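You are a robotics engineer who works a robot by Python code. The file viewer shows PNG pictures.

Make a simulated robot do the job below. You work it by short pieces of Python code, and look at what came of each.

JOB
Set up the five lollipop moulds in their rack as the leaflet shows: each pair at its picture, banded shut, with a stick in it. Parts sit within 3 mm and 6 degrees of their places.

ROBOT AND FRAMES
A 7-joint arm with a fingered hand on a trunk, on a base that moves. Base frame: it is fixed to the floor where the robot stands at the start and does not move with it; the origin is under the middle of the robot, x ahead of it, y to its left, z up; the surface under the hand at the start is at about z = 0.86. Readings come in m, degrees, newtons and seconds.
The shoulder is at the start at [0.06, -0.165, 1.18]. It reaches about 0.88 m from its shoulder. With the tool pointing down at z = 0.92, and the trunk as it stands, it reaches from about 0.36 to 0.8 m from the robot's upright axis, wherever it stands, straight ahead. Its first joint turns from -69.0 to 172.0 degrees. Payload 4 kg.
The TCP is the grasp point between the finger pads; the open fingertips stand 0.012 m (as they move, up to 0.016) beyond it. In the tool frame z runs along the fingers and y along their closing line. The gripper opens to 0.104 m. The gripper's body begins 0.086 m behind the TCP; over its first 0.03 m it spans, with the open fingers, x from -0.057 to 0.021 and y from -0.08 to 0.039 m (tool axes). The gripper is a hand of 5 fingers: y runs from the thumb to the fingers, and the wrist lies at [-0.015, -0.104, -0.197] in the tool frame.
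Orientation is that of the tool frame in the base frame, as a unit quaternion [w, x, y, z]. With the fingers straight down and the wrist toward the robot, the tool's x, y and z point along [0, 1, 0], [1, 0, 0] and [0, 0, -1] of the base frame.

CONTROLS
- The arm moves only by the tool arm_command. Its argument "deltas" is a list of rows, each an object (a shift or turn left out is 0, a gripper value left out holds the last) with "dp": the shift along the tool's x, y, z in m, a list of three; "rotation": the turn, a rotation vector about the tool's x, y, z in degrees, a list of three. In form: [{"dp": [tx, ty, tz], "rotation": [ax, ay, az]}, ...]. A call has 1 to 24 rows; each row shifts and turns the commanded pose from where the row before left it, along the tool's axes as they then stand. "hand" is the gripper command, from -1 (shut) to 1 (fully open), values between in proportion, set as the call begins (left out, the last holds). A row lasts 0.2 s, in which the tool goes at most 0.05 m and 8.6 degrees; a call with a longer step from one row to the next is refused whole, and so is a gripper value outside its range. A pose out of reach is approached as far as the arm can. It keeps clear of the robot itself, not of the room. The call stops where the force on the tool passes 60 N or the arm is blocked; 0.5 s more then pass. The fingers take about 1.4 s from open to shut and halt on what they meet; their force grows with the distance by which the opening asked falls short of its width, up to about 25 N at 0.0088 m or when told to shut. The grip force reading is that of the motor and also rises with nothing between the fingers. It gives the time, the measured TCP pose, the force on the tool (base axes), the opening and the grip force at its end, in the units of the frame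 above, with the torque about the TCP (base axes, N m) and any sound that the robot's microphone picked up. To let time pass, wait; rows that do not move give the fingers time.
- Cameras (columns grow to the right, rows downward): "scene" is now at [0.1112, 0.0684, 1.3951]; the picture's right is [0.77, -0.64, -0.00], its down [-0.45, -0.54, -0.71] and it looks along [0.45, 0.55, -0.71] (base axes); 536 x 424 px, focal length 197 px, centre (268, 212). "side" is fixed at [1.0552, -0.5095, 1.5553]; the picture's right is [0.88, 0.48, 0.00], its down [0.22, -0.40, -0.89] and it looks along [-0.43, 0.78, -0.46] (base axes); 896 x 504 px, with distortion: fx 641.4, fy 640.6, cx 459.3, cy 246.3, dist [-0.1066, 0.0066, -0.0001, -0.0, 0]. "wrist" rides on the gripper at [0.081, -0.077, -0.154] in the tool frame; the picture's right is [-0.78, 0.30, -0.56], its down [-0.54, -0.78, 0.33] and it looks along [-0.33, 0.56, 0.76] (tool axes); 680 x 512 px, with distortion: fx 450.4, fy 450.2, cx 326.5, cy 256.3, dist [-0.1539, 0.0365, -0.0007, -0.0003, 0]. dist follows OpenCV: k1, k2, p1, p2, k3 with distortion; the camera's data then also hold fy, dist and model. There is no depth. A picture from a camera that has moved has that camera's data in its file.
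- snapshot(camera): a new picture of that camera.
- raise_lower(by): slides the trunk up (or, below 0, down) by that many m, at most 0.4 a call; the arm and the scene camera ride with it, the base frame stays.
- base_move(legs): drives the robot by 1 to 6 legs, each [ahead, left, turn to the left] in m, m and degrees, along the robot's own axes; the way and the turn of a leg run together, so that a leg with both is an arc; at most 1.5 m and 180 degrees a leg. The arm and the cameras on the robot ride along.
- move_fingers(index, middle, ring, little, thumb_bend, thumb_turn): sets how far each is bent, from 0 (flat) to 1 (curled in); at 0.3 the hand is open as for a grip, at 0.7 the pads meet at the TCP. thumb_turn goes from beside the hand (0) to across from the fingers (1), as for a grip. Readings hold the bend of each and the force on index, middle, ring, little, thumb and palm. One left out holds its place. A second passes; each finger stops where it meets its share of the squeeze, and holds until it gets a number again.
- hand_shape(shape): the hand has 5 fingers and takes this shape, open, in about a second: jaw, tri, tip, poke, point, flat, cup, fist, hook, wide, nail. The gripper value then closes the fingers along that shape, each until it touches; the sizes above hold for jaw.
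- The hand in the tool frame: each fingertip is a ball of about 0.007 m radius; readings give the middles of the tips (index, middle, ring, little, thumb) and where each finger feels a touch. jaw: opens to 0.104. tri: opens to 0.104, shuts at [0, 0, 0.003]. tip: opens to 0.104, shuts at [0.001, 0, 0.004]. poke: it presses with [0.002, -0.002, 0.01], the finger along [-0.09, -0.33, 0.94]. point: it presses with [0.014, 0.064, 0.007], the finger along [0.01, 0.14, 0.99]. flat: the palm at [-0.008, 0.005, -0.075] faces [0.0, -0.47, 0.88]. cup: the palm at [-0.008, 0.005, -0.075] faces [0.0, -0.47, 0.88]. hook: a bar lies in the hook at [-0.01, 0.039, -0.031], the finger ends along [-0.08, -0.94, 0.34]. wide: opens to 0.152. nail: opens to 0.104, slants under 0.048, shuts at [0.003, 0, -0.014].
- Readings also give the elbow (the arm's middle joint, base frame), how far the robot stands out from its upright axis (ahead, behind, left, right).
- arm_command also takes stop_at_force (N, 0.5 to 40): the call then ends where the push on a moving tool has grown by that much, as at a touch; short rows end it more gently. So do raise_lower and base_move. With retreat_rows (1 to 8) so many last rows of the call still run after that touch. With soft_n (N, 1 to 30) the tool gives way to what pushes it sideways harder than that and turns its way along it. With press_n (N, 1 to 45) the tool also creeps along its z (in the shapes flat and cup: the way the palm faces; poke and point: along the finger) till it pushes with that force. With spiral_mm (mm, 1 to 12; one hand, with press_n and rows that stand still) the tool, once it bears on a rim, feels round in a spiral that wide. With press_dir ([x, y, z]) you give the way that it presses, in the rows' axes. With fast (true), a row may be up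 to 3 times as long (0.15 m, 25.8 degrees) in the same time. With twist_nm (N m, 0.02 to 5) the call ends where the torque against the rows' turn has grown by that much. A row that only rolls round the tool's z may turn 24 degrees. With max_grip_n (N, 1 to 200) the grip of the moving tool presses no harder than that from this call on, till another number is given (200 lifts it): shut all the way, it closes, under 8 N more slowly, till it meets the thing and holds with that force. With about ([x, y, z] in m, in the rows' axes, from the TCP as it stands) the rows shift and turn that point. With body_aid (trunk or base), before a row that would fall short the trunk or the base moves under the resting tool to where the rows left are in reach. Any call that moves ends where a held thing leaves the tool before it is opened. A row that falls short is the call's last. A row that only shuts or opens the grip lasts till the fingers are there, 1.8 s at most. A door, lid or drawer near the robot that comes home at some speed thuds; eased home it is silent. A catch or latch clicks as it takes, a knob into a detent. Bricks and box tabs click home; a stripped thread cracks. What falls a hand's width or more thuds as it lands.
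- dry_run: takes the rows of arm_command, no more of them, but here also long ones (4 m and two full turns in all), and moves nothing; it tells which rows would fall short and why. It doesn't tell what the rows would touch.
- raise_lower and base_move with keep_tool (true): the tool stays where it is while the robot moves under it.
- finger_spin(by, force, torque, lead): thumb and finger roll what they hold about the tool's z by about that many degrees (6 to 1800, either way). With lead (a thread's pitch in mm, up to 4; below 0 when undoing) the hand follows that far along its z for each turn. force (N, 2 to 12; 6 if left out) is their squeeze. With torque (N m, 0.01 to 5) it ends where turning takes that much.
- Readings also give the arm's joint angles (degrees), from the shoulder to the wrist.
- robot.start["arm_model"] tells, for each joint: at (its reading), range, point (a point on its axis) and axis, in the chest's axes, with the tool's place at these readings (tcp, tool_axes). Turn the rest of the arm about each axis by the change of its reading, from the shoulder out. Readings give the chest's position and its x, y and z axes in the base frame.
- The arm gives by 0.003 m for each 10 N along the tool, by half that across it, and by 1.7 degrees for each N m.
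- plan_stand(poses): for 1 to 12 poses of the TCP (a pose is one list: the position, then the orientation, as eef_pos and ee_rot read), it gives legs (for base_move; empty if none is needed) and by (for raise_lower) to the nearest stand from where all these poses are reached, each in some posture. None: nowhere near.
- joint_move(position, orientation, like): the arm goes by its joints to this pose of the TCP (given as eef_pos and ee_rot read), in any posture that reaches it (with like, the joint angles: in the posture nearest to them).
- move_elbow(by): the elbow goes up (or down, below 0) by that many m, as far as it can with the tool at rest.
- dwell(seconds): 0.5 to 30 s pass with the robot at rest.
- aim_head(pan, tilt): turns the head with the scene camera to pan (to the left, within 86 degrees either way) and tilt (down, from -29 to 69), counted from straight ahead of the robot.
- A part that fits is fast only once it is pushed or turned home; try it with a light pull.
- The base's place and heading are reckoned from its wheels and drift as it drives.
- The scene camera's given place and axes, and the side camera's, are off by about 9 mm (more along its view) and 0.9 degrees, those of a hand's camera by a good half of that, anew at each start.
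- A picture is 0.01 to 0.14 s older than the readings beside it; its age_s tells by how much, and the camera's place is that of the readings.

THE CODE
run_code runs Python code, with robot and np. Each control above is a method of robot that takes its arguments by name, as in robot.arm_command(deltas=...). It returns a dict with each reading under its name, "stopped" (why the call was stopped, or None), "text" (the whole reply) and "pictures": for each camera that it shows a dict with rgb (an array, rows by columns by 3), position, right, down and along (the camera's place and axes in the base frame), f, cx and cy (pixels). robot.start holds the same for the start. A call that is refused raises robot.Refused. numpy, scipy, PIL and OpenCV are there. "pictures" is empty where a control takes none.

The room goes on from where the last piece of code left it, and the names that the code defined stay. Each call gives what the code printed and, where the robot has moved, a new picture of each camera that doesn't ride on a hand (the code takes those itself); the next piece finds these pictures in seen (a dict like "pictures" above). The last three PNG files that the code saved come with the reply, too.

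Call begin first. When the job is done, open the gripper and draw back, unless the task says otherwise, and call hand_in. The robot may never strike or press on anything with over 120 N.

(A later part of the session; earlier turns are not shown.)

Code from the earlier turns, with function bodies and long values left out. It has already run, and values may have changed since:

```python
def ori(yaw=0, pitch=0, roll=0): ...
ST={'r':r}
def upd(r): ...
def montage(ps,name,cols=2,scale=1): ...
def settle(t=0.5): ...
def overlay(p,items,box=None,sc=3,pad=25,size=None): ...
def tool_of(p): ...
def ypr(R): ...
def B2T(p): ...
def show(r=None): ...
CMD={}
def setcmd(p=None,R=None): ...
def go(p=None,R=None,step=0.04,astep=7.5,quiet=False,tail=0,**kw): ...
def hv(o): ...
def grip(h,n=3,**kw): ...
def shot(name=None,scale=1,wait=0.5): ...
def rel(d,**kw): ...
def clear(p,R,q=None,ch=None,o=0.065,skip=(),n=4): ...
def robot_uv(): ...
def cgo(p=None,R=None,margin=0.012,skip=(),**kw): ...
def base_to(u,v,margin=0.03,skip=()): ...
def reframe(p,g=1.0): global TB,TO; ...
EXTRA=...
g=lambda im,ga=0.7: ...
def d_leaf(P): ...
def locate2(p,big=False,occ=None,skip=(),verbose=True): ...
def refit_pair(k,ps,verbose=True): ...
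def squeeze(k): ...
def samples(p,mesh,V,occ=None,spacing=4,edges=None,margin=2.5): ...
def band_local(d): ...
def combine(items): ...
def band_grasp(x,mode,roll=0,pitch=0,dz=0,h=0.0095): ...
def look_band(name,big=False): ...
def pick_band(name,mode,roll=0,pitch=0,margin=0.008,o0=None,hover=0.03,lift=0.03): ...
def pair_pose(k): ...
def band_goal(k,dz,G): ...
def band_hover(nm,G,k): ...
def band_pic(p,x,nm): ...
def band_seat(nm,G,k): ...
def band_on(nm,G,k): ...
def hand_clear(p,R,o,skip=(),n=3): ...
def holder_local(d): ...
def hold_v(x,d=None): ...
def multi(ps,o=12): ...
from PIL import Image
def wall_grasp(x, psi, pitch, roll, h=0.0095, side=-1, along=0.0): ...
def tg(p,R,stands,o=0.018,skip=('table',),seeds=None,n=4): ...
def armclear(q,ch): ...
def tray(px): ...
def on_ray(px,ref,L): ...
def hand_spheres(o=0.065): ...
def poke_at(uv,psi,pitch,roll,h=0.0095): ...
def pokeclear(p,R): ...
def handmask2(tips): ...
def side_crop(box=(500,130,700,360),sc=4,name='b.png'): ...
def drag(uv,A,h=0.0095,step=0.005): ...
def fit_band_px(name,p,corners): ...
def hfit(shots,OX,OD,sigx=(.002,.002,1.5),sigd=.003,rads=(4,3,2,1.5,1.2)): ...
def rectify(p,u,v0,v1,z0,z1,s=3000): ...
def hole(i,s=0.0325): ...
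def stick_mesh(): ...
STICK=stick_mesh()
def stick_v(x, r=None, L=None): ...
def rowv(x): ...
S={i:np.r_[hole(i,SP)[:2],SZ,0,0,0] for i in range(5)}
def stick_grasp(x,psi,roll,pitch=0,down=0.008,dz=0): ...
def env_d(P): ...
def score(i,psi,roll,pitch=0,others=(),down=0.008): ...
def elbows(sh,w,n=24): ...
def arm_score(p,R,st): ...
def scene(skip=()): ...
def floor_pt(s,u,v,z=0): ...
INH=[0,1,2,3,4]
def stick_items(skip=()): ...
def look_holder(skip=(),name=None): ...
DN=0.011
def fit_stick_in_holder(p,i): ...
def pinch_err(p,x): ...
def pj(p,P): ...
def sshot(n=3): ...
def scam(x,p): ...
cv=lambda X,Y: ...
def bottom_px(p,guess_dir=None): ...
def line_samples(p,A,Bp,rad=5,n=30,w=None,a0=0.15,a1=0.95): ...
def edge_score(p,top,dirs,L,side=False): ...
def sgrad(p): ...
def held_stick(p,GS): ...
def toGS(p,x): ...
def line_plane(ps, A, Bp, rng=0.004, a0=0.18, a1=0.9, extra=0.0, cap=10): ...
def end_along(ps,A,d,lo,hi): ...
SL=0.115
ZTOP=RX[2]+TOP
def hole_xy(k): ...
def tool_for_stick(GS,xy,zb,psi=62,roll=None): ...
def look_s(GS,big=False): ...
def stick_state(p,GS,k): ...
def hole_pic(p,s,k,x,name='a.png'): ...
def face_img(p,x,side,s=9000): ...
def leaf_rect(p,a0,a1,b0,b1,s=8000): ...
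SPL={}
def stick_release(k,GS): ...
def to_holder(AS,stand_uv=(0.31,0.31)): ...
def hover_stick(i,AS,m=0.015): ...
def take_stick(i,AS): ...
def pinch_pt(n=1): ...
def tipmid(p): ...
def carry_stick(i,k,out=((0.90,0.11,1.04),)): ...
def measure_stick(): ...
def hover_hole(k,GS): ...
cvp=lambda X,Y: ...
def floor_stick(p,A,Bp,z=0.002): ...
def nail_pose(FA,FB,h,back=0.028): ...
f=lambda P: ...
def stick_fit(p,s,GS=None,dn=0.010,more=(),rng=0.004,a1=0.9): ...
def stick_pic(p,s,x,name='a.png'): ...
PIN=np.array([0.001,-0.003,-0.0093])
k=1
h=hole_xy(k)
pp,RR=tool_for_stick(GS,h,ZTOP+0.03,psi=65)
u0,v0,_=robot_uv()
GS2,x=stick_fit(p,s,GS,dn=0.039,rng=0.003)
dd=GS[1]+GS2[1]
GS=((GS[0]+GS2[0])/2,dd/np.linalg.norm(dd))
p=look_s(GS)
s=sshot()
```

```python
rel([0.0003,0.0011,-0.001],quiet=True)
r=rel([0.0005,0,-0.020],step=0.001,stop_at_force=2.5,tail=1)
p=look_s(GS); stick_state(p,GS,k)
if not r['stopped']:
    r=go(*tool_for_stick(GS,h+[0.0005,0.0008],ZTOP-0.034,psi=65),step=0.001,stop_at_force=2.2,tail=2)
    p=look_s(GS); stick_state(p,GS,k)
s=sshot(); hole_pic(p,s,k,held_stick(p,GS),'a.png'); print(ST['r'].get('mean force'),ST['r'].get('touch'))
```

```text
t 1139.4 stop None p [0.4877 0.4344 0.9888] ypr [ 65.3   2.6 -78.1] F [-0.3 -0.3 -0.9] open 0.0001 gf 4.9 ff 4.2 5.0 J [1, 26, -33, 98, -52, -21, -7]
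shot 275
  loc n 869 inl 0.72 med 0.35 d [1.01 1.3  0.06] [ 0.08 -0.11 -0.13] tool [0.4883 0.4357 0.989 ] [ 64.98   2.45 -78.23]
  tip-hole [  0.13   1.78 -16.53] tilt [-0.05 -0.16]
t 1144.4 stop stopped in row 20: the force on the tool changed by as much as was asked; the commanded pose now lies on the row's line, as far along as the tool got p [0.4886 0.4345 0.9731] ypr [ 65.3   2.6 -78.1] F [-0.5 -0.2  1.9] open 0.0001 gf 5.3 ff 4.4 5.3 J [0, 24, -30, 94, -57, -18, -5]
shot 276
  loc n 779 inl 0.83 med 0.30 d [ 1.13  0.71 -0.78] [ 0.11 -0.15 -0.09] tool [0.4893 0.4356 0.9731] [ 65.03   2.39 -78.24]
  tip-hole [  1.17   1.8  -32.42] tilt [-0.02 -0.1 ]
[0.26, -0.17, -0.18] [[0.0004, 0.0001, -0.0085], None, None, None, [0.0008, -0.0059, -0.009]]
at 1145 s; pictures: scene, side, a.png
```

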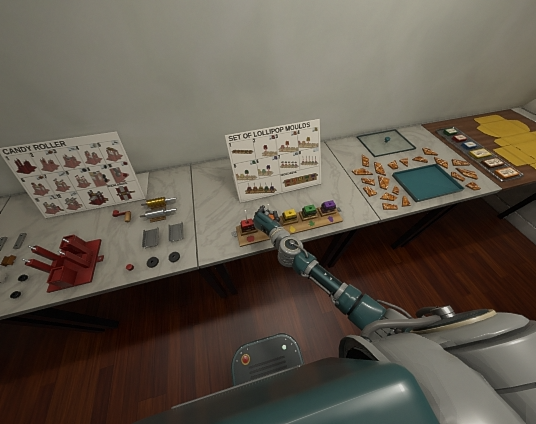

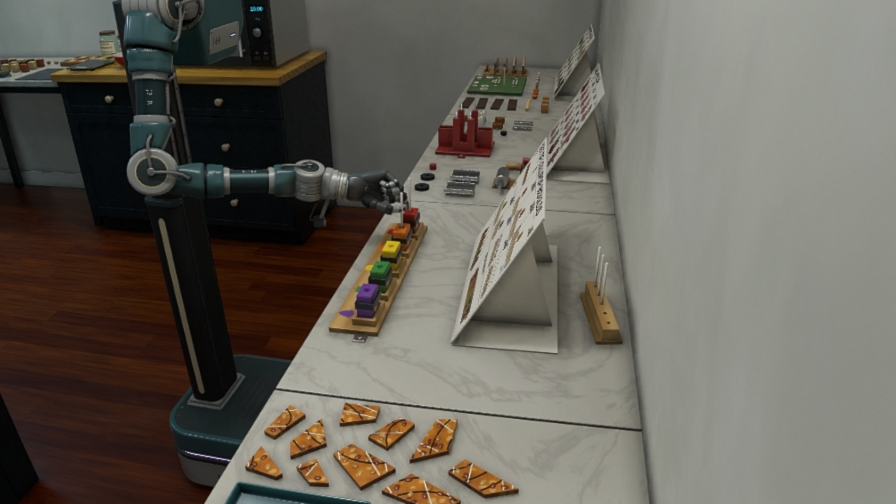

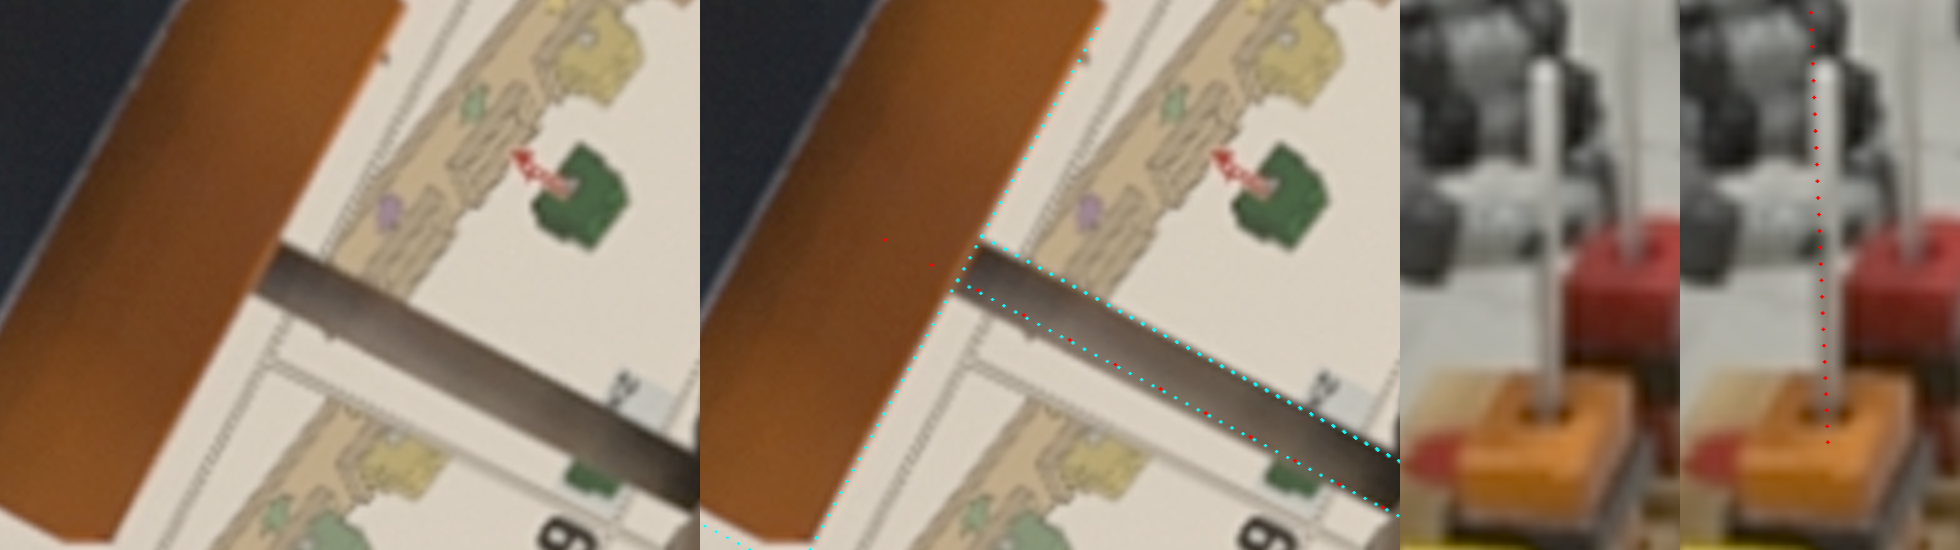

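```python
def stick_check(k,name='b.png'):
    p=shot(); locate2(p); setcmd(*tool_of(p)); s=sshot()
    h=np.r_[hole_xy(k),ZTOP]; A=h+[0,0,0.083]
    nw,A2,B2,scw,ow=line_plane([p],A,h,0.008,a0=0.05,a1=0.9)
    ns,A3,B3,scs,os_=line_plane([s],A2,B2,0.006,a0=0.05,a1=0.95,extra=0.0004,cap=30)
    d=np.cross(nw,ns); d/=np.linalg.norm(d); d*=np.sign(d[2]); c=h-nw*((h-p['C'])@nw)
    sj,cor,e=end_along([p],c,d,0.075,0.092); top=c+d*(sj-cor)
    print('  stick',k,'lean u,v',np.degrees(np.arcsin(d[:2])).round(2),'stands out %.1f'%((sj-cor)*1000),'scores %.0f %.0f %.0f'%(scw,scs,e))
    x=np.r_[top,0,np.degrees(np.arctan2(d[0],d[2])),-np.degrees(np.arcsin(d[1]))]; SPL[k]=x
    EXTRA['p%d'%k]=(np.r_[h[:2],ZTOP,0,0,0],[0.006,0.006,0.043],0.043)
    it=[(STICK,stick_v(x,L=0.083))]; c=pj(s,h)[0].astype(int); bs=(c[0]-20,c[1]-58,c[0]+20,c[1]+14)
    Image.fromarray(np.hstack([g(overlay(p,it,box=(0,100,480,388),sc=2))[:576],g(overlay(s,[],box=bs,sc=8))[:576],g(overlay(s,it,box=bs,sc=8))[:576]])).save(name)
grip(hv(0.008),n=2); grip(hv(0.018),n=2)
bk=-CMD['R'][:,2]*[1,1,0]; bk/=np.linalg.norm(bk)
rel(bk*0.025,step=0.004,stop_at_force=3)
cgo(CMD['p']+[-0.01,-0.01,0.075],ori(62,0,-62),step=0.01,astep=3,margin=0.008)
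stick_check(k)
```

```text
t 1146.4 stop None p [0.4885 0.4346 0.9733] ypr [ 65.3   2.6 -78.1] F [ 0.  -0.2  0. ] open 0.0079 gf 0.0 ff 0.0 0.0 J [0, 24, -30, 94, -57, -17, -5]
   tips [0.0031, 0.0107, -0.0132] [0.0027, -0.0118, -0.016]
t 1147.2 stop None p [0.4885 0.4345 0.9733] ypr [ 65.3   2.6 -78.1] F [ 0.2  0.1 -0.1] open 0.0162 gf 0.1 ff 0.1 0.0 J [0, 24, -30, 94, -57, -17, -5]
   tips [0.0034, 0.0161, -0.0131] [0.0032, -0.017, -0.0152]
t 1149.0 stop None p [0.466  0.4455 0.9738] ypr [ 65.3   2.6 -78.1] F [-0.6  0.8 -0.5] open 0.0162 gf 0.1 ff 0.0 0.0 J [-3, 23, -30, 98, -58, -19, -6]
  clear ((0.03, 'p0', 'cpip'), np.float64(0.33))
t 1151.0 stop None p [0.4563 0.4356 1.0468] ypr [ 62.    0.2 -62.1] F [-0.2 -0.5 -0.5] open 0.0164 gf 0.0 ff 0.1 0.0 J [9, 39, -40, 117, -15, -44, -17]
shot 277
  loc n 911 inl 0.73 med 0.34 d [ 0.82 -0.08 -0.23] [-0.02 -0.07 -0.17] tool [0.4568 0.4361 1.048 ] [ 62.01   0.19 -62.29]
  stick 1 lean u,v [3.17 2.36] stands out 81.7 scores 22 37 75
at 1152 s; pictures: scene, side, b.png
```

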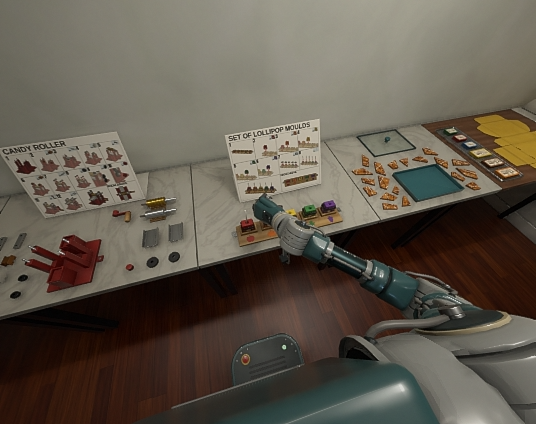

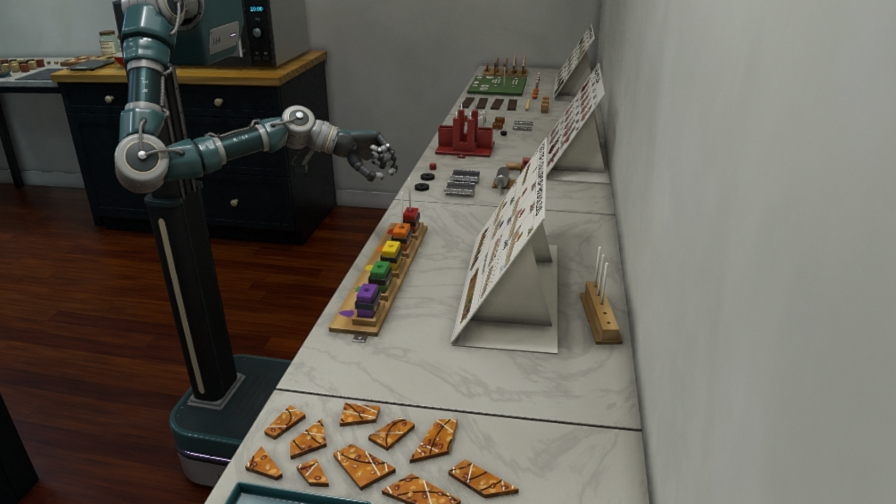

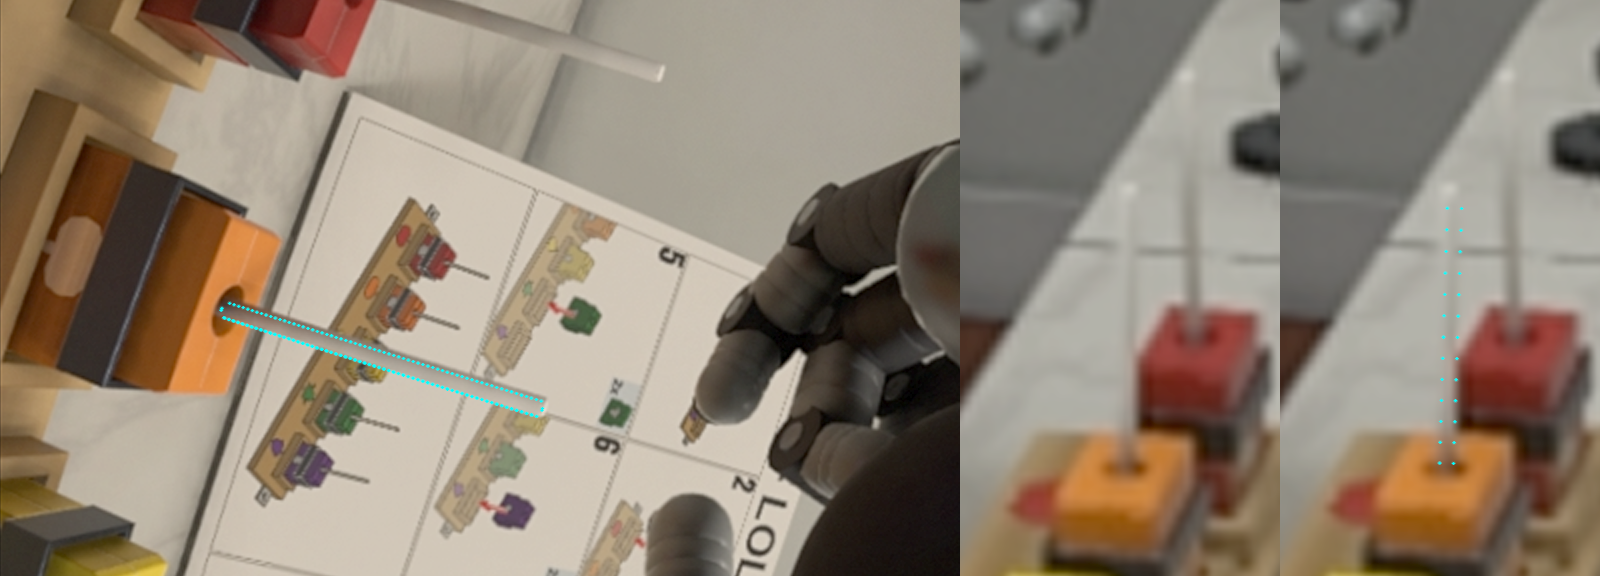

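```python
cgo([0.44,0.42,1.16],ori(62,0,-50),step=0.02,margin=0.01)
r=upd(robot.hand_shape(shape='tip')); setcmd(); grip(hv(0.016),n=2)
r=upd(robot.raise_lower(by=-0.105)); settle(0.5); setcmd(); show(); print(B2T(np.array(ST['r']['elbow'])))
r=upd(robot.move_elbow(by=0.07)); setcmd(); show(); print(B2T(np.array(ST['r']['elbow'])))
def view_sticks(views,ks):
    ps=[]
    for pos,a in views:
        cgo(pos,ori(*a),step=0.02,astep=5,margin=0.015,quiet=True)
        p=shot(); locate2(p); setcmd(*tool_of(p)); ps.append(p)
    return ps
def fit_placed(ps,k,rng=0.008,pics=True):
    h=np.r_[hole_xy(k),ZTOP]; A=h+[0,0,0.082]; Bp=h; N=[];Dd=[]
    for p in ps:
        n,A2,B2,sc,o=line_plane([p],A,Bp,rng,a0=0.04,a1=0.95); N.append(n); Dd.append(n@p['C'])
    N=np.array(N);Dd=np.array(Dd)
    at=lambda z:np.r_[np.linalg.lstsq(N[:,:2],Dd-N[:,2]*z,rcond=None)[0],z]
    b,t=at(ZTOP),at(ZTOP+0.083); d=(t-b)/np.linalg.norm(t-b); Ls=[]
    for p in ps: sj,cor,e=end_along([p],b,d,0.077,0.09); Ls.append(round((sj-cor)*1000,1))
    print('  stick',k,'at rim',((b-h)[:2]*1000).round(2),'top',((t-h)[:2]*1000).round(2),'lean',np.degrees(np.arcsin(d[:2])).round(2),'out',Ls)
    x=np.r_[b+d*np.median(Ls)/1000,0,np.degrees(np.arctan2(d[0],d[2])),-np.degrees(np.arcsin(d[1]))]; SPL[k]=x
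    return [g(overlay(p,[(STICK,stick_v(x,L=0.082))],sc=2.2,size=130)) for p in ps]
ps=view_sticks([([0.46,0.44,1.06],(25,0,-50)),([0.46,0.42,1.06],(100,0,-50))],[0,1])
montage(fit_placed(ps,1)+fit_placed(ps,0),'a.png')
```

```text
clear ((0.051, 'p1', 'itip'), np.float64(0.25))
t 1153.2 stop None p [0.4396 0.4168 1.1606] ypr [ 61.8  -0.1 -49.7] F [ 0.3 -1.2 -1. ] open 0.0164 gf 0.0 ff 0.1 0.0 J [23, 50, -36, 132, 20, -63, -20]
t 1156.2 stop None p [0.4399 0.4169 1.1604] ypr [ 61.8  -0.1 -49.7] F [-0.1  0.1 -0.1] open 0.0147 gf 0.0 ff 0.1 0.1 J [23, 50, -36, 132, 20, -63, -20]
   tips [0.0006, 0.0132, 0.0044] [-0.0004, -0.0155, 0.0023]
t 1158.5 stop None p [0.4406 0.4177 1.0557] ypr [ 61.8  -0.1 -49.7] F [-0.4  0.2 -0.4] open 0.0159 gf 0.0 ff 0.0 0.0 J [24, 50, -36, 132, 20, -63, -20]
[0.0825 0.1481 1.1031]
t 1159.6 stop None p [0.4412 0.419  1.055 ] ypr [ 61.8  -0.2 -49.8] F [-0.6  0.7 -0.6] open 0.0159 gf 0.1 ff 0.0 0.0 J [42, 60, -59, 132, 17, -58, -3]
[0.1084 0.1163 1.1724]
shot 278
  loc n 1238 inl 0.80 med 0.34 d [ 0.    0.17 -0.13] [ 0.09 -0.12  0.06] tool [0.4595 0.4394 1.0598] [ 25.22  -0.26 -50.1 ]
shot 279
  loc n 720 inl 0.83 med 0.27 d [-0.61  0.28  0.16] [ 0.03  0.08 -0.19] tool [0.4584 0.4215 1.0618] [ 99.65   0.1  -49.74]
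  stick 1 at rim [0.78 0.67] top [3.95 4.88] lean [2.18 2.9 ] out [np.float64(80.8), np.float64(82.9)]
  stick 0 at rim [-0.  0.] top [-1.25  0.07] lean [-0.86  0.05] out [np.float64(83.8), np.float64(83.3)]
at 1167 s; pictures: scene, side, a.png
```

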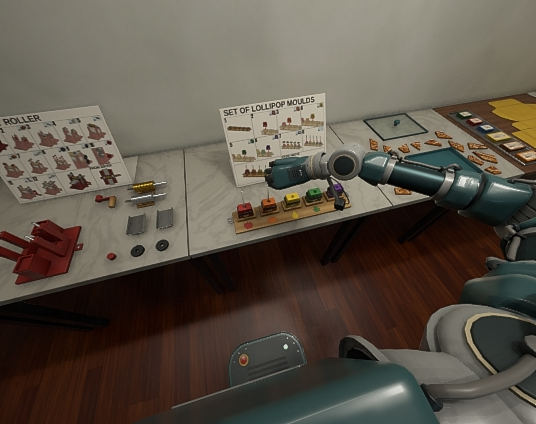

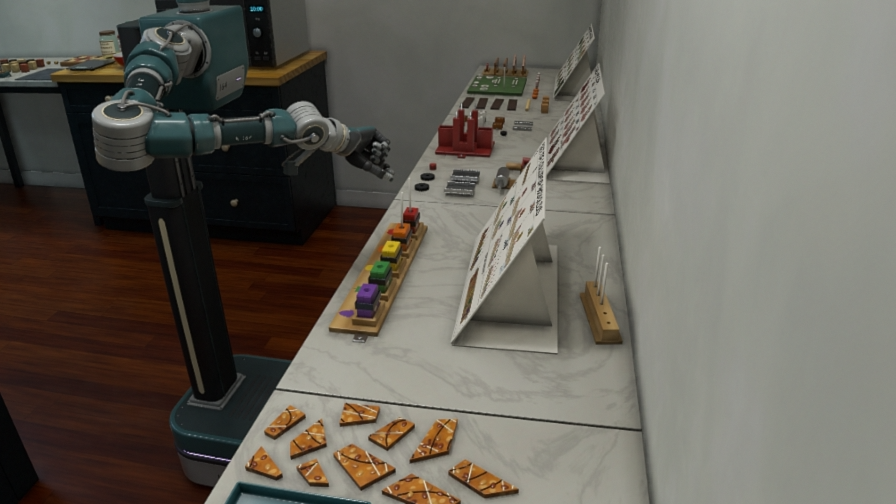

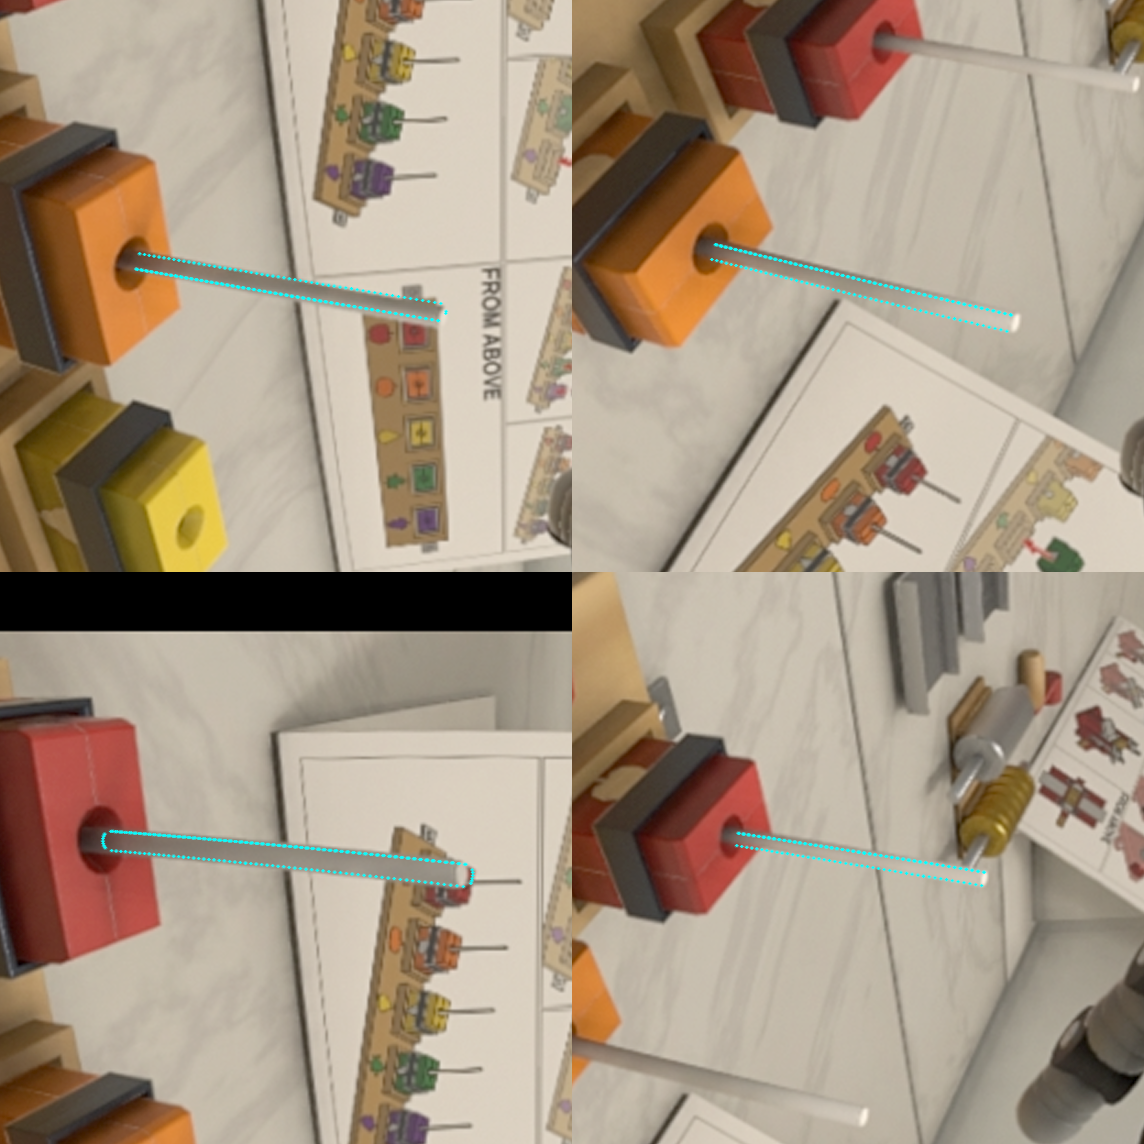

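```python
def touch_off(n=4):
    o=[];F=[]
    for _ in range(n):
        r=upd(robot.arm_command(deltas=[{'dp':[0.00002,0,0]},{'dp':[-0.00002,0,0]}]))
        T=r.get('touch')
        if not T or T[0] is None or T[4] is None: print('  no touch',T); continue
        tp=np.array(r['fingertips']); R=CMD['R']; y=R[:,1]; f=np.cross([0,0,1.],y); f/=np.linalg.norm(f); f*=np.sign(f@R[:,2]); ft=R.T@f
        o.append([(np.array(T[0])-tp[0])@ft,(np.array(T[4])-tp[4])@ft,((np.array(T[0])+np.array(T[4]))/2-[0.0004,0,0.0035])@ft]); F.append(r['finger forces'][0])
    if not o: return None
    o=np.array(o)*1000; print('  touch along finger (idx,thumb,abs)',o.mean(0).round(2),'each',o[:,2].round(1),'F',np.round(np.mean(F),1)); return o[:,2].mean()/1000
k=1; AS=(55,-52)
x=SPL[1].copy(); x[2]=ZTOP+0.083
cgo(*stick_grasp(x,*AS,pitch=-5.5,dz=0.03),step=0.02,astep=5,margin=0.008)
p=shot(); locate2(p); setcmd(*tool_of(p))
r=go(*stick_grasp(x,*AS,pitch=-5.5,down=DN),step=0.004,stop_at_force=3,tail=1)
p=shot(); locate2(p); setcmd(*tool_of(p)); xg=x.copy(); xg[:2]-=np.array([3.17,4.2])/1000*(DN/0.083); pinch_err(p,xg)
grip(-1,n=5,max_grip_n=6); touch_off()
p1=shot()
montage([g(overlay(q,[],box=(130,260,400,400),sc=3)) for q in (p,p1)],'a.png')
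```

```text
clear ((0.009, 'p1', 'ttip'), np.float64(1.0))
t 1169.3 stop None p [0.4807 0.4414 1.0377] ypr [ 55.1  -5.4 -51.7] F [-0.6  0.7  0.9] open 0.0159 gf 0.1 ff 0.0 0.2 J [36, 48, -55, 124, 4, -61, 1]
shot 280
  loc n 1001 inl 0.70 med 0.37 d [ 0.11  0.08 -0.5 ] [ 0.04 -0.04 -0.01] tool [0.4808 0.4419 1.0372] [ 55.28  -5.63 -51.7 ]
t 1172.6 stop None p [0.48   0.4395 1.0046] ypr [ 55.3  -5.2 -52.3] F [-0.8  0.1 -0.2] open 0.0159 gf 0.0 ff 0.1 0.0 J [34, 48, -58, 121, -1, -57, 3]
shot 281
  loc n 1151 inl 0.76 med 0.37 d [-0.22  0.3  -0.87] [0.07 0.01 0.01] tool [0.4801 0.4411 1.0037] [ 55.31  -5.29 -52.22]
  pinch: along closing -1.21  along finger -0.13  z -11.73
t 1175.3 stop None p [0.48   0.4395 1.0047] ypr [ 55.3  -5.2 -52.3] F [-0.  -0.3 -0.1] open 0.0035 gf 6.3 ff 5.1 5.3 J [34, 48, -58, 121, -1, -57, 3]
   tips [0.0008, 0.0064, 0.0028] [0.0005, -0.009, 0.0033]
  touch along finger (idx,thumb,abs) [-0.5  -0.59 -0.78] each [-0.9 -0.9 -0.3 -1. ] F 5.1
shot 282
at 1178 s; pictures: scene, side, a.png
```

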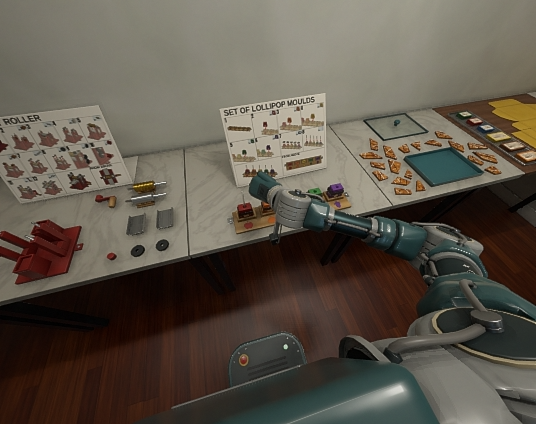

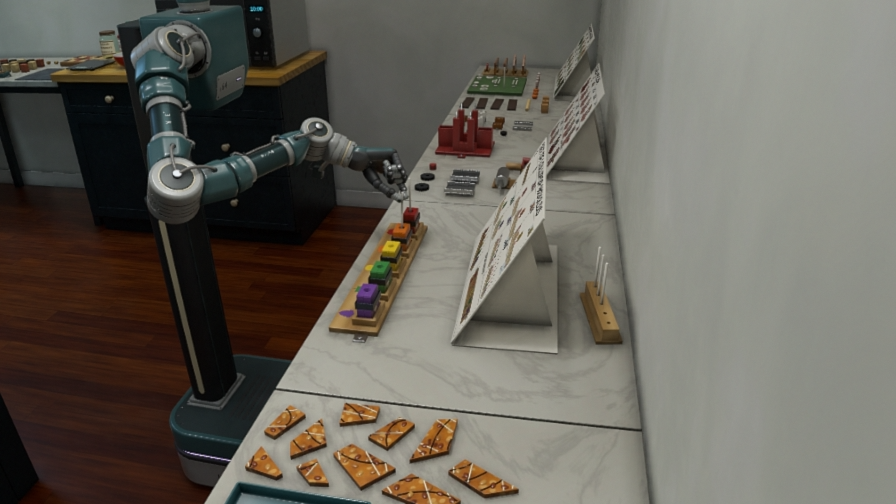

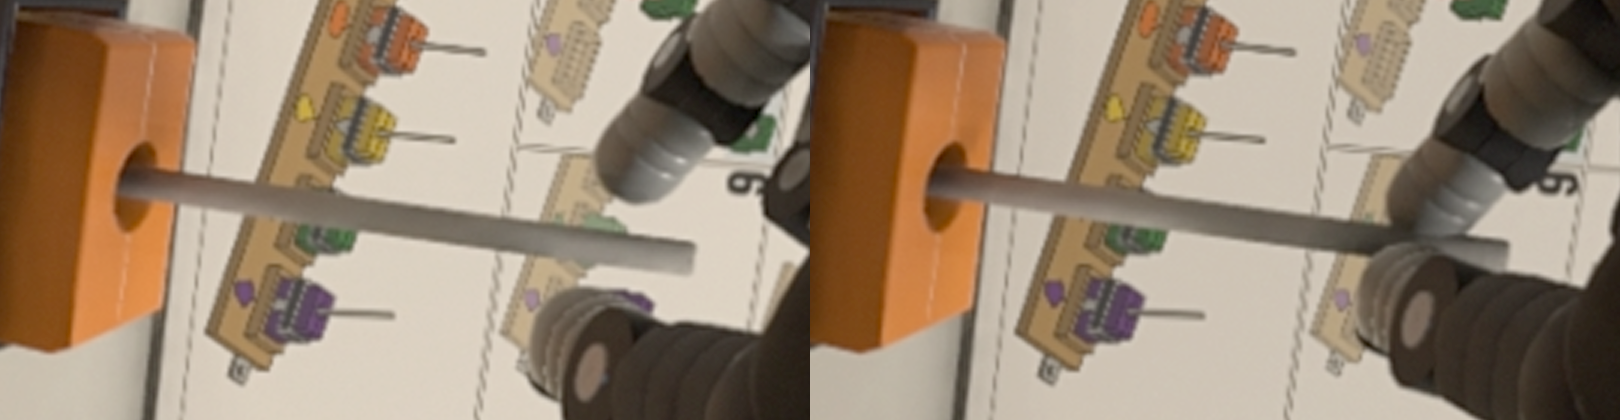

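```python
p=shot(); locate2(p); setcmd(*tool_of(p)); e=tipmid(p)[:2]-(hole_xy(1)+[0.0003,0.0004]); print(e*1000)
rel([-e[0],-e[1],0.0003],step=0.001,stop_at_force=3,tail=1)
pa=shot()
for j in range(4):
    upd(robot.arm_command(deltas=[{'dp':[0,0.0002,0]},{'dp':[0,-0.0002,0]}]*10)); touch_off(3)
p=shot(); locate2(p); setcmd(*tool_of(p)); print((tipmid(p)[:2]-hole_xy(1))*1000)
montage([g(overlay(q,[],box=(130,260,400,400),sc=3)) for q in (pa,p)],'a.png')
```

```text
shot 283
  loc n 1155 inl 0.75 med 0.37 d [-0.17  0.3  -0.89] [ 0.05  0.01 -0.01] tool [0.4802 0.4412 1.0037] [ 55.3   -5.28 -52.23]
[2.5816 3.5584]
t 1179.8 stop None p [0.4783 0.4368 1.0045] ypr [ 55.3  -5.2 -52.3] F [-0.4  0.6 -0.3] open 0.0038 gf 6.2 ff 5.0 5.1 J [33, 48, -57, 122, -1, -57, 3]
shot 284
  touch along finger (idx,thumb,abs) [0.59 1.25 0.08] each [ 0.3  0.3 -0.4] F 4.5
  touch along finger (idx,thumb,abs) [0.64 1.07 0.01] each [ 0.3 -0.5  0.2] F 4.5
  touch along finger (idx,thumb,abs) [-0.02 -0.37 -0.36] each [-1.   0.1 -0.2] F 4.9
  touch along finger (idx,thumb,abs) [-0.32  0.88 -0.71] each [-0.8 -0.6 -0.7] F 4.9
shot 285
  loc n 1179 inl 0.76 med 0.37 d [-0.41  0.38 -0.36] [-0.04  0.04  0.07] tool [0.4782 0.4375 1.0041] [ 55.28  -5.28 -52.24]
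[0.1525 0.7396]
at 1204 s; pictures: scene, side, a.png
```

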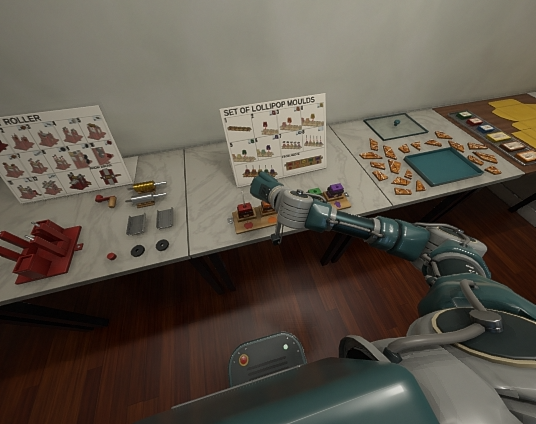

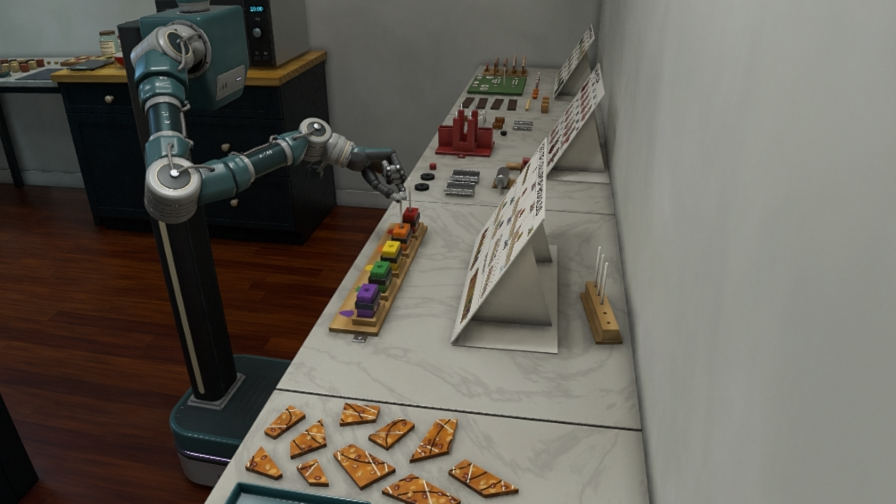

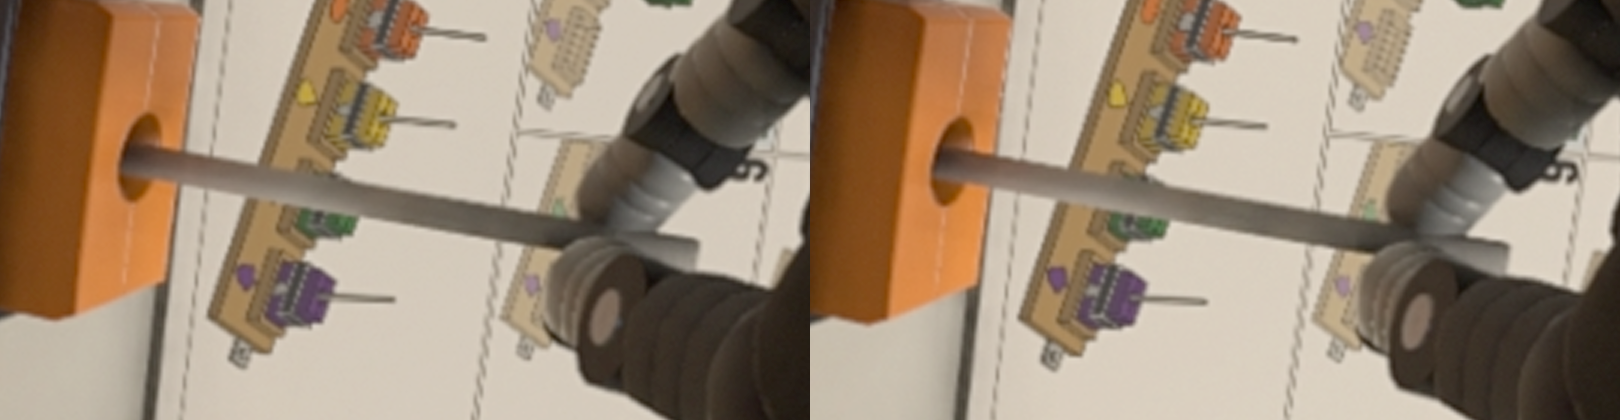

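```python
rel([0,0,-0.0005],quiet=True,stop_at_force=2.5)
grip(hv(0.008),n=2); grip(hv(0.02),n=2)
rel([0,0,0.035],step=0.004,quiet=True)
ps=view_sticks([([0.46,0.44,1.06],(25,0,-50)),([0.46,0.42,1.06],(100,0,-50))],[0,1])
montage(fit_placed(ps,1)+fit_placed(ps,0),'a.png')
```

```text
t 1204.6 stop None p [0.4787 0.4369 1.0043] ypr [ 55.3  -5.2 -52.3] F [ 0.2 -0.1  0.1] open 0.0061 gf 0.1 ff 0.5 0.4 J [33, 48, -57, 121, -1, -57, 3]
   tips [0.0007, 0.0078, 0.0041] [0.0007, -0.0102, 0.0028]
t 1205.7 stop None p [0.4787 0.4369 1.0043] ypr [ 55.3  -5.2 -52.3] F [ 0.2 -0.4  0.3] open 0.0216 gf 0.0 ff 0.0 0.1 J [33, 48, -57, 121, -1, -57, 3]
   tips [0.0, 0.0155, 0.0045] [0.0001, -0.0186, 0.0034]
shot 286
  loc n 1237 inl 0.78 med 0.34 d [-0.37  0.49 -1.17] [ 0.08 -0.12  0.11] tool [0.46   0.4395 1.0603] [ 25.    -0.09 -49.82]
shot 287
  loc n 722 inl 0.82 med 0.27 d [-0.7   1.17  0.48] [ 0.04 -0.   -0.13] tool [0.4596 0.4201 1.0606] [ 99.6   -0.02 -49.97]
  stick 1 at rim [0.01 0.25] top [0.19 0.87] lean [0.13 0.43] out [np.float64(80.7), np.float64(82.9)]
  stick 0 at rim [-0.04  0.11] top [-0.95  0.11] lean [-0.63  0.  ] out [np.float64(82.6), np.float64(83.2)]
at 1214 s; pictures: scene, side, a.png
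```

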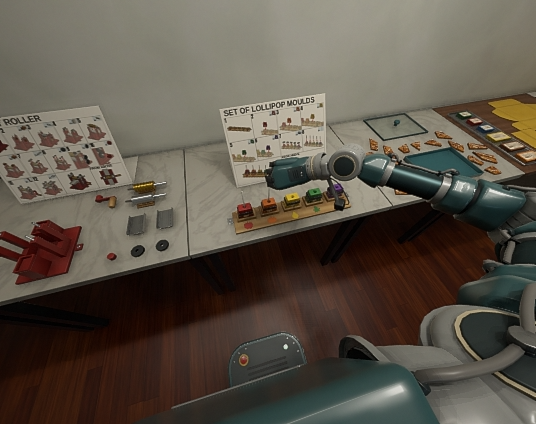

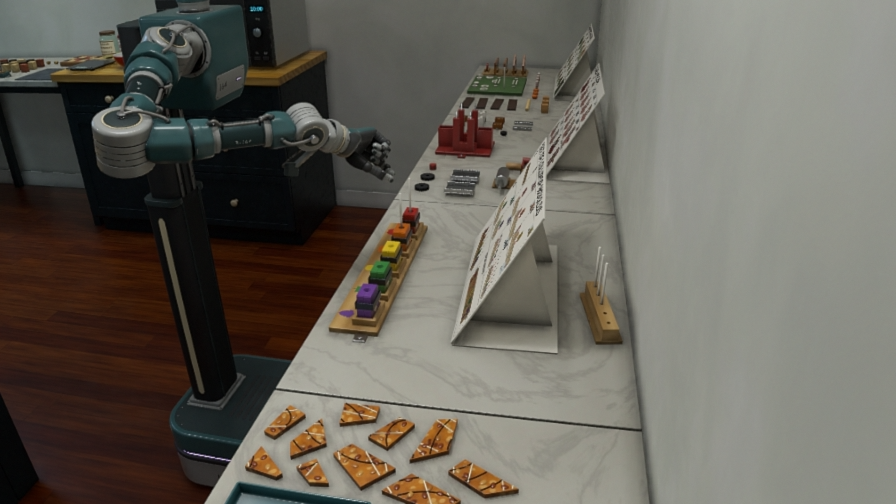

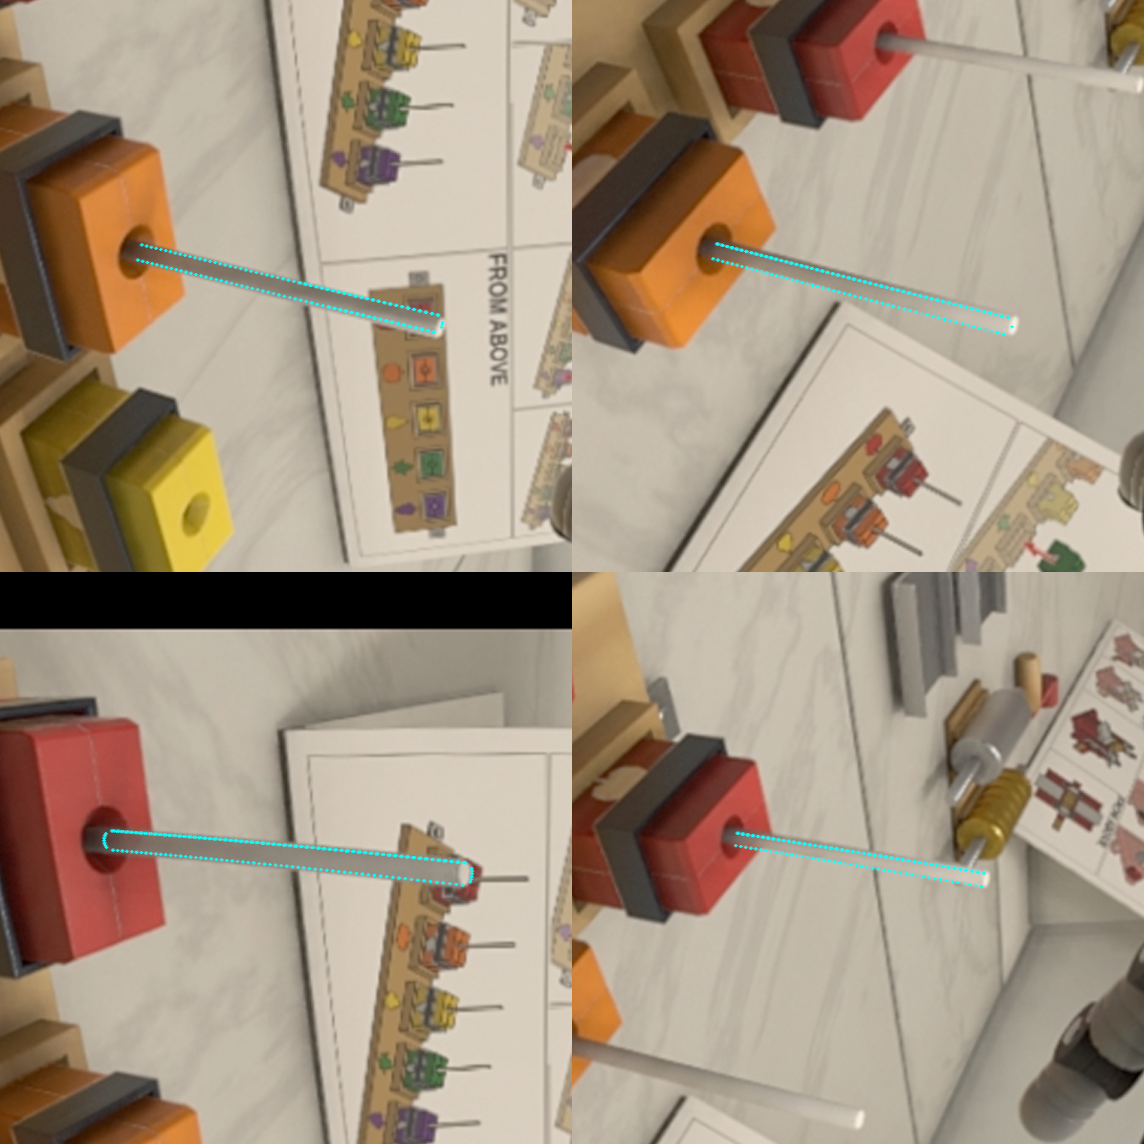

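```python
def take_stick(i,AS,bias=-0.001,grip_n=6):
    pp,R=stick_grasp(S[i],*AS,down=DN); f=np.cross([0,0,1.],R[:,1]); f*=np.sign(f@R[:,2])
    r=go(pp+f*bias,R,step=0.004,stop_at_force=3,tail=1)
    if r['stopped']: raise RuntimeError('touch')
    p=look_holder(); x=fit_stick_in_holder(p,i); e=pinch_err(p,x); ey=(e@R[:,1])*R[:,1]
    if np.linalg.norm(ey)>0.0007 or abs(e@f-bias)>0.001: rel(-ey*[1,1,0]-(e@f-bias)*f*0.7,step=0.001,quiet=True,stop_at_force=3)
    pa=p
    for it in range(4):
        grip(-1,n=5,max_grip_n=grip_n); off=touch_off(5)
        if off is not None and abs(off)<0.0007: break
        if off is None: raise RuntimeError('no touch')
        grip(hv(0.014),n=2); rel(f*off*1.15,step=0.001,quiet=True,stop_at_force=3)
    else: raise RuntimeError('not centred')
    p0=shot()
    r=rel([0,0,0.015],step=0.002,stop_at_force=3,tail=1)
    if r['stopped']: raise RuntimeError('touch')
    off=touch_off(4)
    if off is None or abs(off)>0.0011: raise RuntimeError('creep')
    r=rel([0,0,0.019],step=0.004,stop_at_force=3,tail=1); touch_off(3)
    p=look_holder(skip=(i,))
    montage([g(overlay(q,[],box=(40,150,460,450),sc=1.5)) for q in (pa,p0,p)],'a.png',cols=3)
def guard():
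    r=ST['r']; T=r.get('touch')
    if not T or T[0] is None or r['finger forces'][0]<3.5: raise RuntimeError('grip changed '+str((T,r['finger forces'])))
    m=(np.array(T[0])+np.array(T[4]))/2; print('   pinch',m.round(4),r['finger forces'][0])
def carry_stick(i,k,out=((0.90,0.11,1.04),)):
    if i in INH: INH.remove(i); EXTRA.pop('s%d'%i)
    for w in out: cgo(w,step=0.012,margin=0.012,stop_at_force=4); guard()
    cgo([0.85,0.02,1.06],ori(125,0,-50),step=0.02,astep=3,margin=0.02); guard()
    base_to(-0.03,0.33); guard()
    p=shot(); locate2(p,big=True); reframe(p)
    cgo([0.50,0.11,1.09],ori(85,0,-50),step=0.03,astep=5,margin=0.03); guard()
    cgo([0.46,0.17,1.12],ori(60,0,-50),step=0.03,astep=5,margin=0.03); guard()
    return measure_stick()
i=2; AS=(135,-55)
to_holder(AS); p=hover_stick(i,AS)
```

```text
clear ((0.045, 'p1', 'itip'), np.float64(0.25))
t 1215.8 stop None p [0.46   0.4205 1.1014] ypr [ 61.9  -0.  -49.8] F [-0.8  0.4  0.7] open 0.0216 gf 0.0 ff 0.0 0.1 J [49, 58, -56, 131, 26, -62, -8]
t 1217.3 stop None p [0.4599 0.4187 1.0984] ypr [ 62.   -0.1 -49.8] F [0.1 0.2 0.2] open 0.0153 gf 0.0 ff 0.1 0.0 J [49, 58, -56, 130, 26, -62, -8]
   tips [0.0006, 0.0137, 0.0038] [0.0, -0.0164, 0.0028]
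  base clear (0.073, 'p1', 'itip')
t 1221.0 stop None p [0.4807 0.1592 1.1   ] ypr [ 62.   -0.1 -49.8] F [-0.   0.4 -0.3] open 0.0152 gf 0.0 ff 0.1 0.1 J [49, 58, -56, 130, 26, -62, -8]
  robot [-0.0604  0.3092 -0.2894]
  clear ((0.159, 'pur1', 'itip'), np.float64(0.5))
t 1222.6 stop None p [0.4517 0.11   1.1003] ypr [ 85.    0.1 -50. ] F [0.  0.3 0. ] open 0.0152 gf 0.1 ff 0.0 0.0 J [51, 80, -61, 127, 69, -28, -51]
  clear ((0.14, 'pur1', 'itip'), np.float64(0.75))
t 1224.7 stop None p [0.4898 0.0296 1.0503] ypr [125.    0.1 -49.9] F [ 0.1 -0.4  0. ] open 0.0152 gf 0.1 ff 0.0 0.0 J [51, 68, -56, 82, 136, -70, -147]
shot 288
  loc n 642 inl 0.81 med 0.31 d [ 0.04  6.   -0.24] [ 0.02 -0.03 -0.03] tool [0.49   0.0358 1.0502] [124.9    0.16 -50.03]
(np.float64(-0.060102926135798214), np.float64(0.31562134439200973), np.float64(-0.32422296534962314))
  base clear (0.054, 'leaf', 'cpip')
t 1229.2 stop None p [0.8654 0.0265 1.05  ] ypr [124.4   0.2 -49.9] F [-0.  -0.3  0.1] open 0.0152 gf 0.1 ff 0.1 0.0 J [51, 68, -56, 82, 135, -70, -147]
  robot [ 0.3137  0.3055 -0.8242]
shot 289
  loc n 272 inl 0.99 med 0.11 d [-5.93  1.52 -0.1 ] [0.   0.04 0.21] tool [0.8592 0.0279 1.0504] [124.67   0.16 -49.99]
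(np.float64(0.3069081499724915), np.float64(0.30511987813640307), np.float64(-0.6176212147553848))
  clear ((0.045, 'wall', 'ttip'), np.float64(1.0))
t 1234.1 stop None p [0.9037 0.1095 1.0202] ypr [134.9  -0.1 -55. ] F [ 0.4 -0.4  0.2] open 0.0152 gf 0.0 ff 0.0 0.0 J [53, 52, -56, 70, 131, -75, -154]
  clear ((0.017, 's3', 'itip'), np.float64(1.0))
t 1240.3 stop None p [0.9143 0.2492 1.0016] ypr [134.9  -0.1 -55. ] F [-0.9 -0.1  0.4] open 0.0152 gf 0.0 ff 0.1 0.1 J [54, 41, -61, 76, 124, -61, -144]
shot 290
  holder n 793 inl 0.83 med 0.12 d [-0.17  0.07  0.17] [ 0.11 -0.19 -0.02] sd [0.09 0.21 0.17] tool [0.914  0.2494 1.0029]
[-1.5289 -1.6806 17.5816]
[(0.018, 's3', 'itip'), (0.035, 'leaf', 'wrist'), (0.035, 'wall', 'ttip'), (0.046, 's4', 'itip')]
at 1241 s; pictures: scene, side, a.png
```

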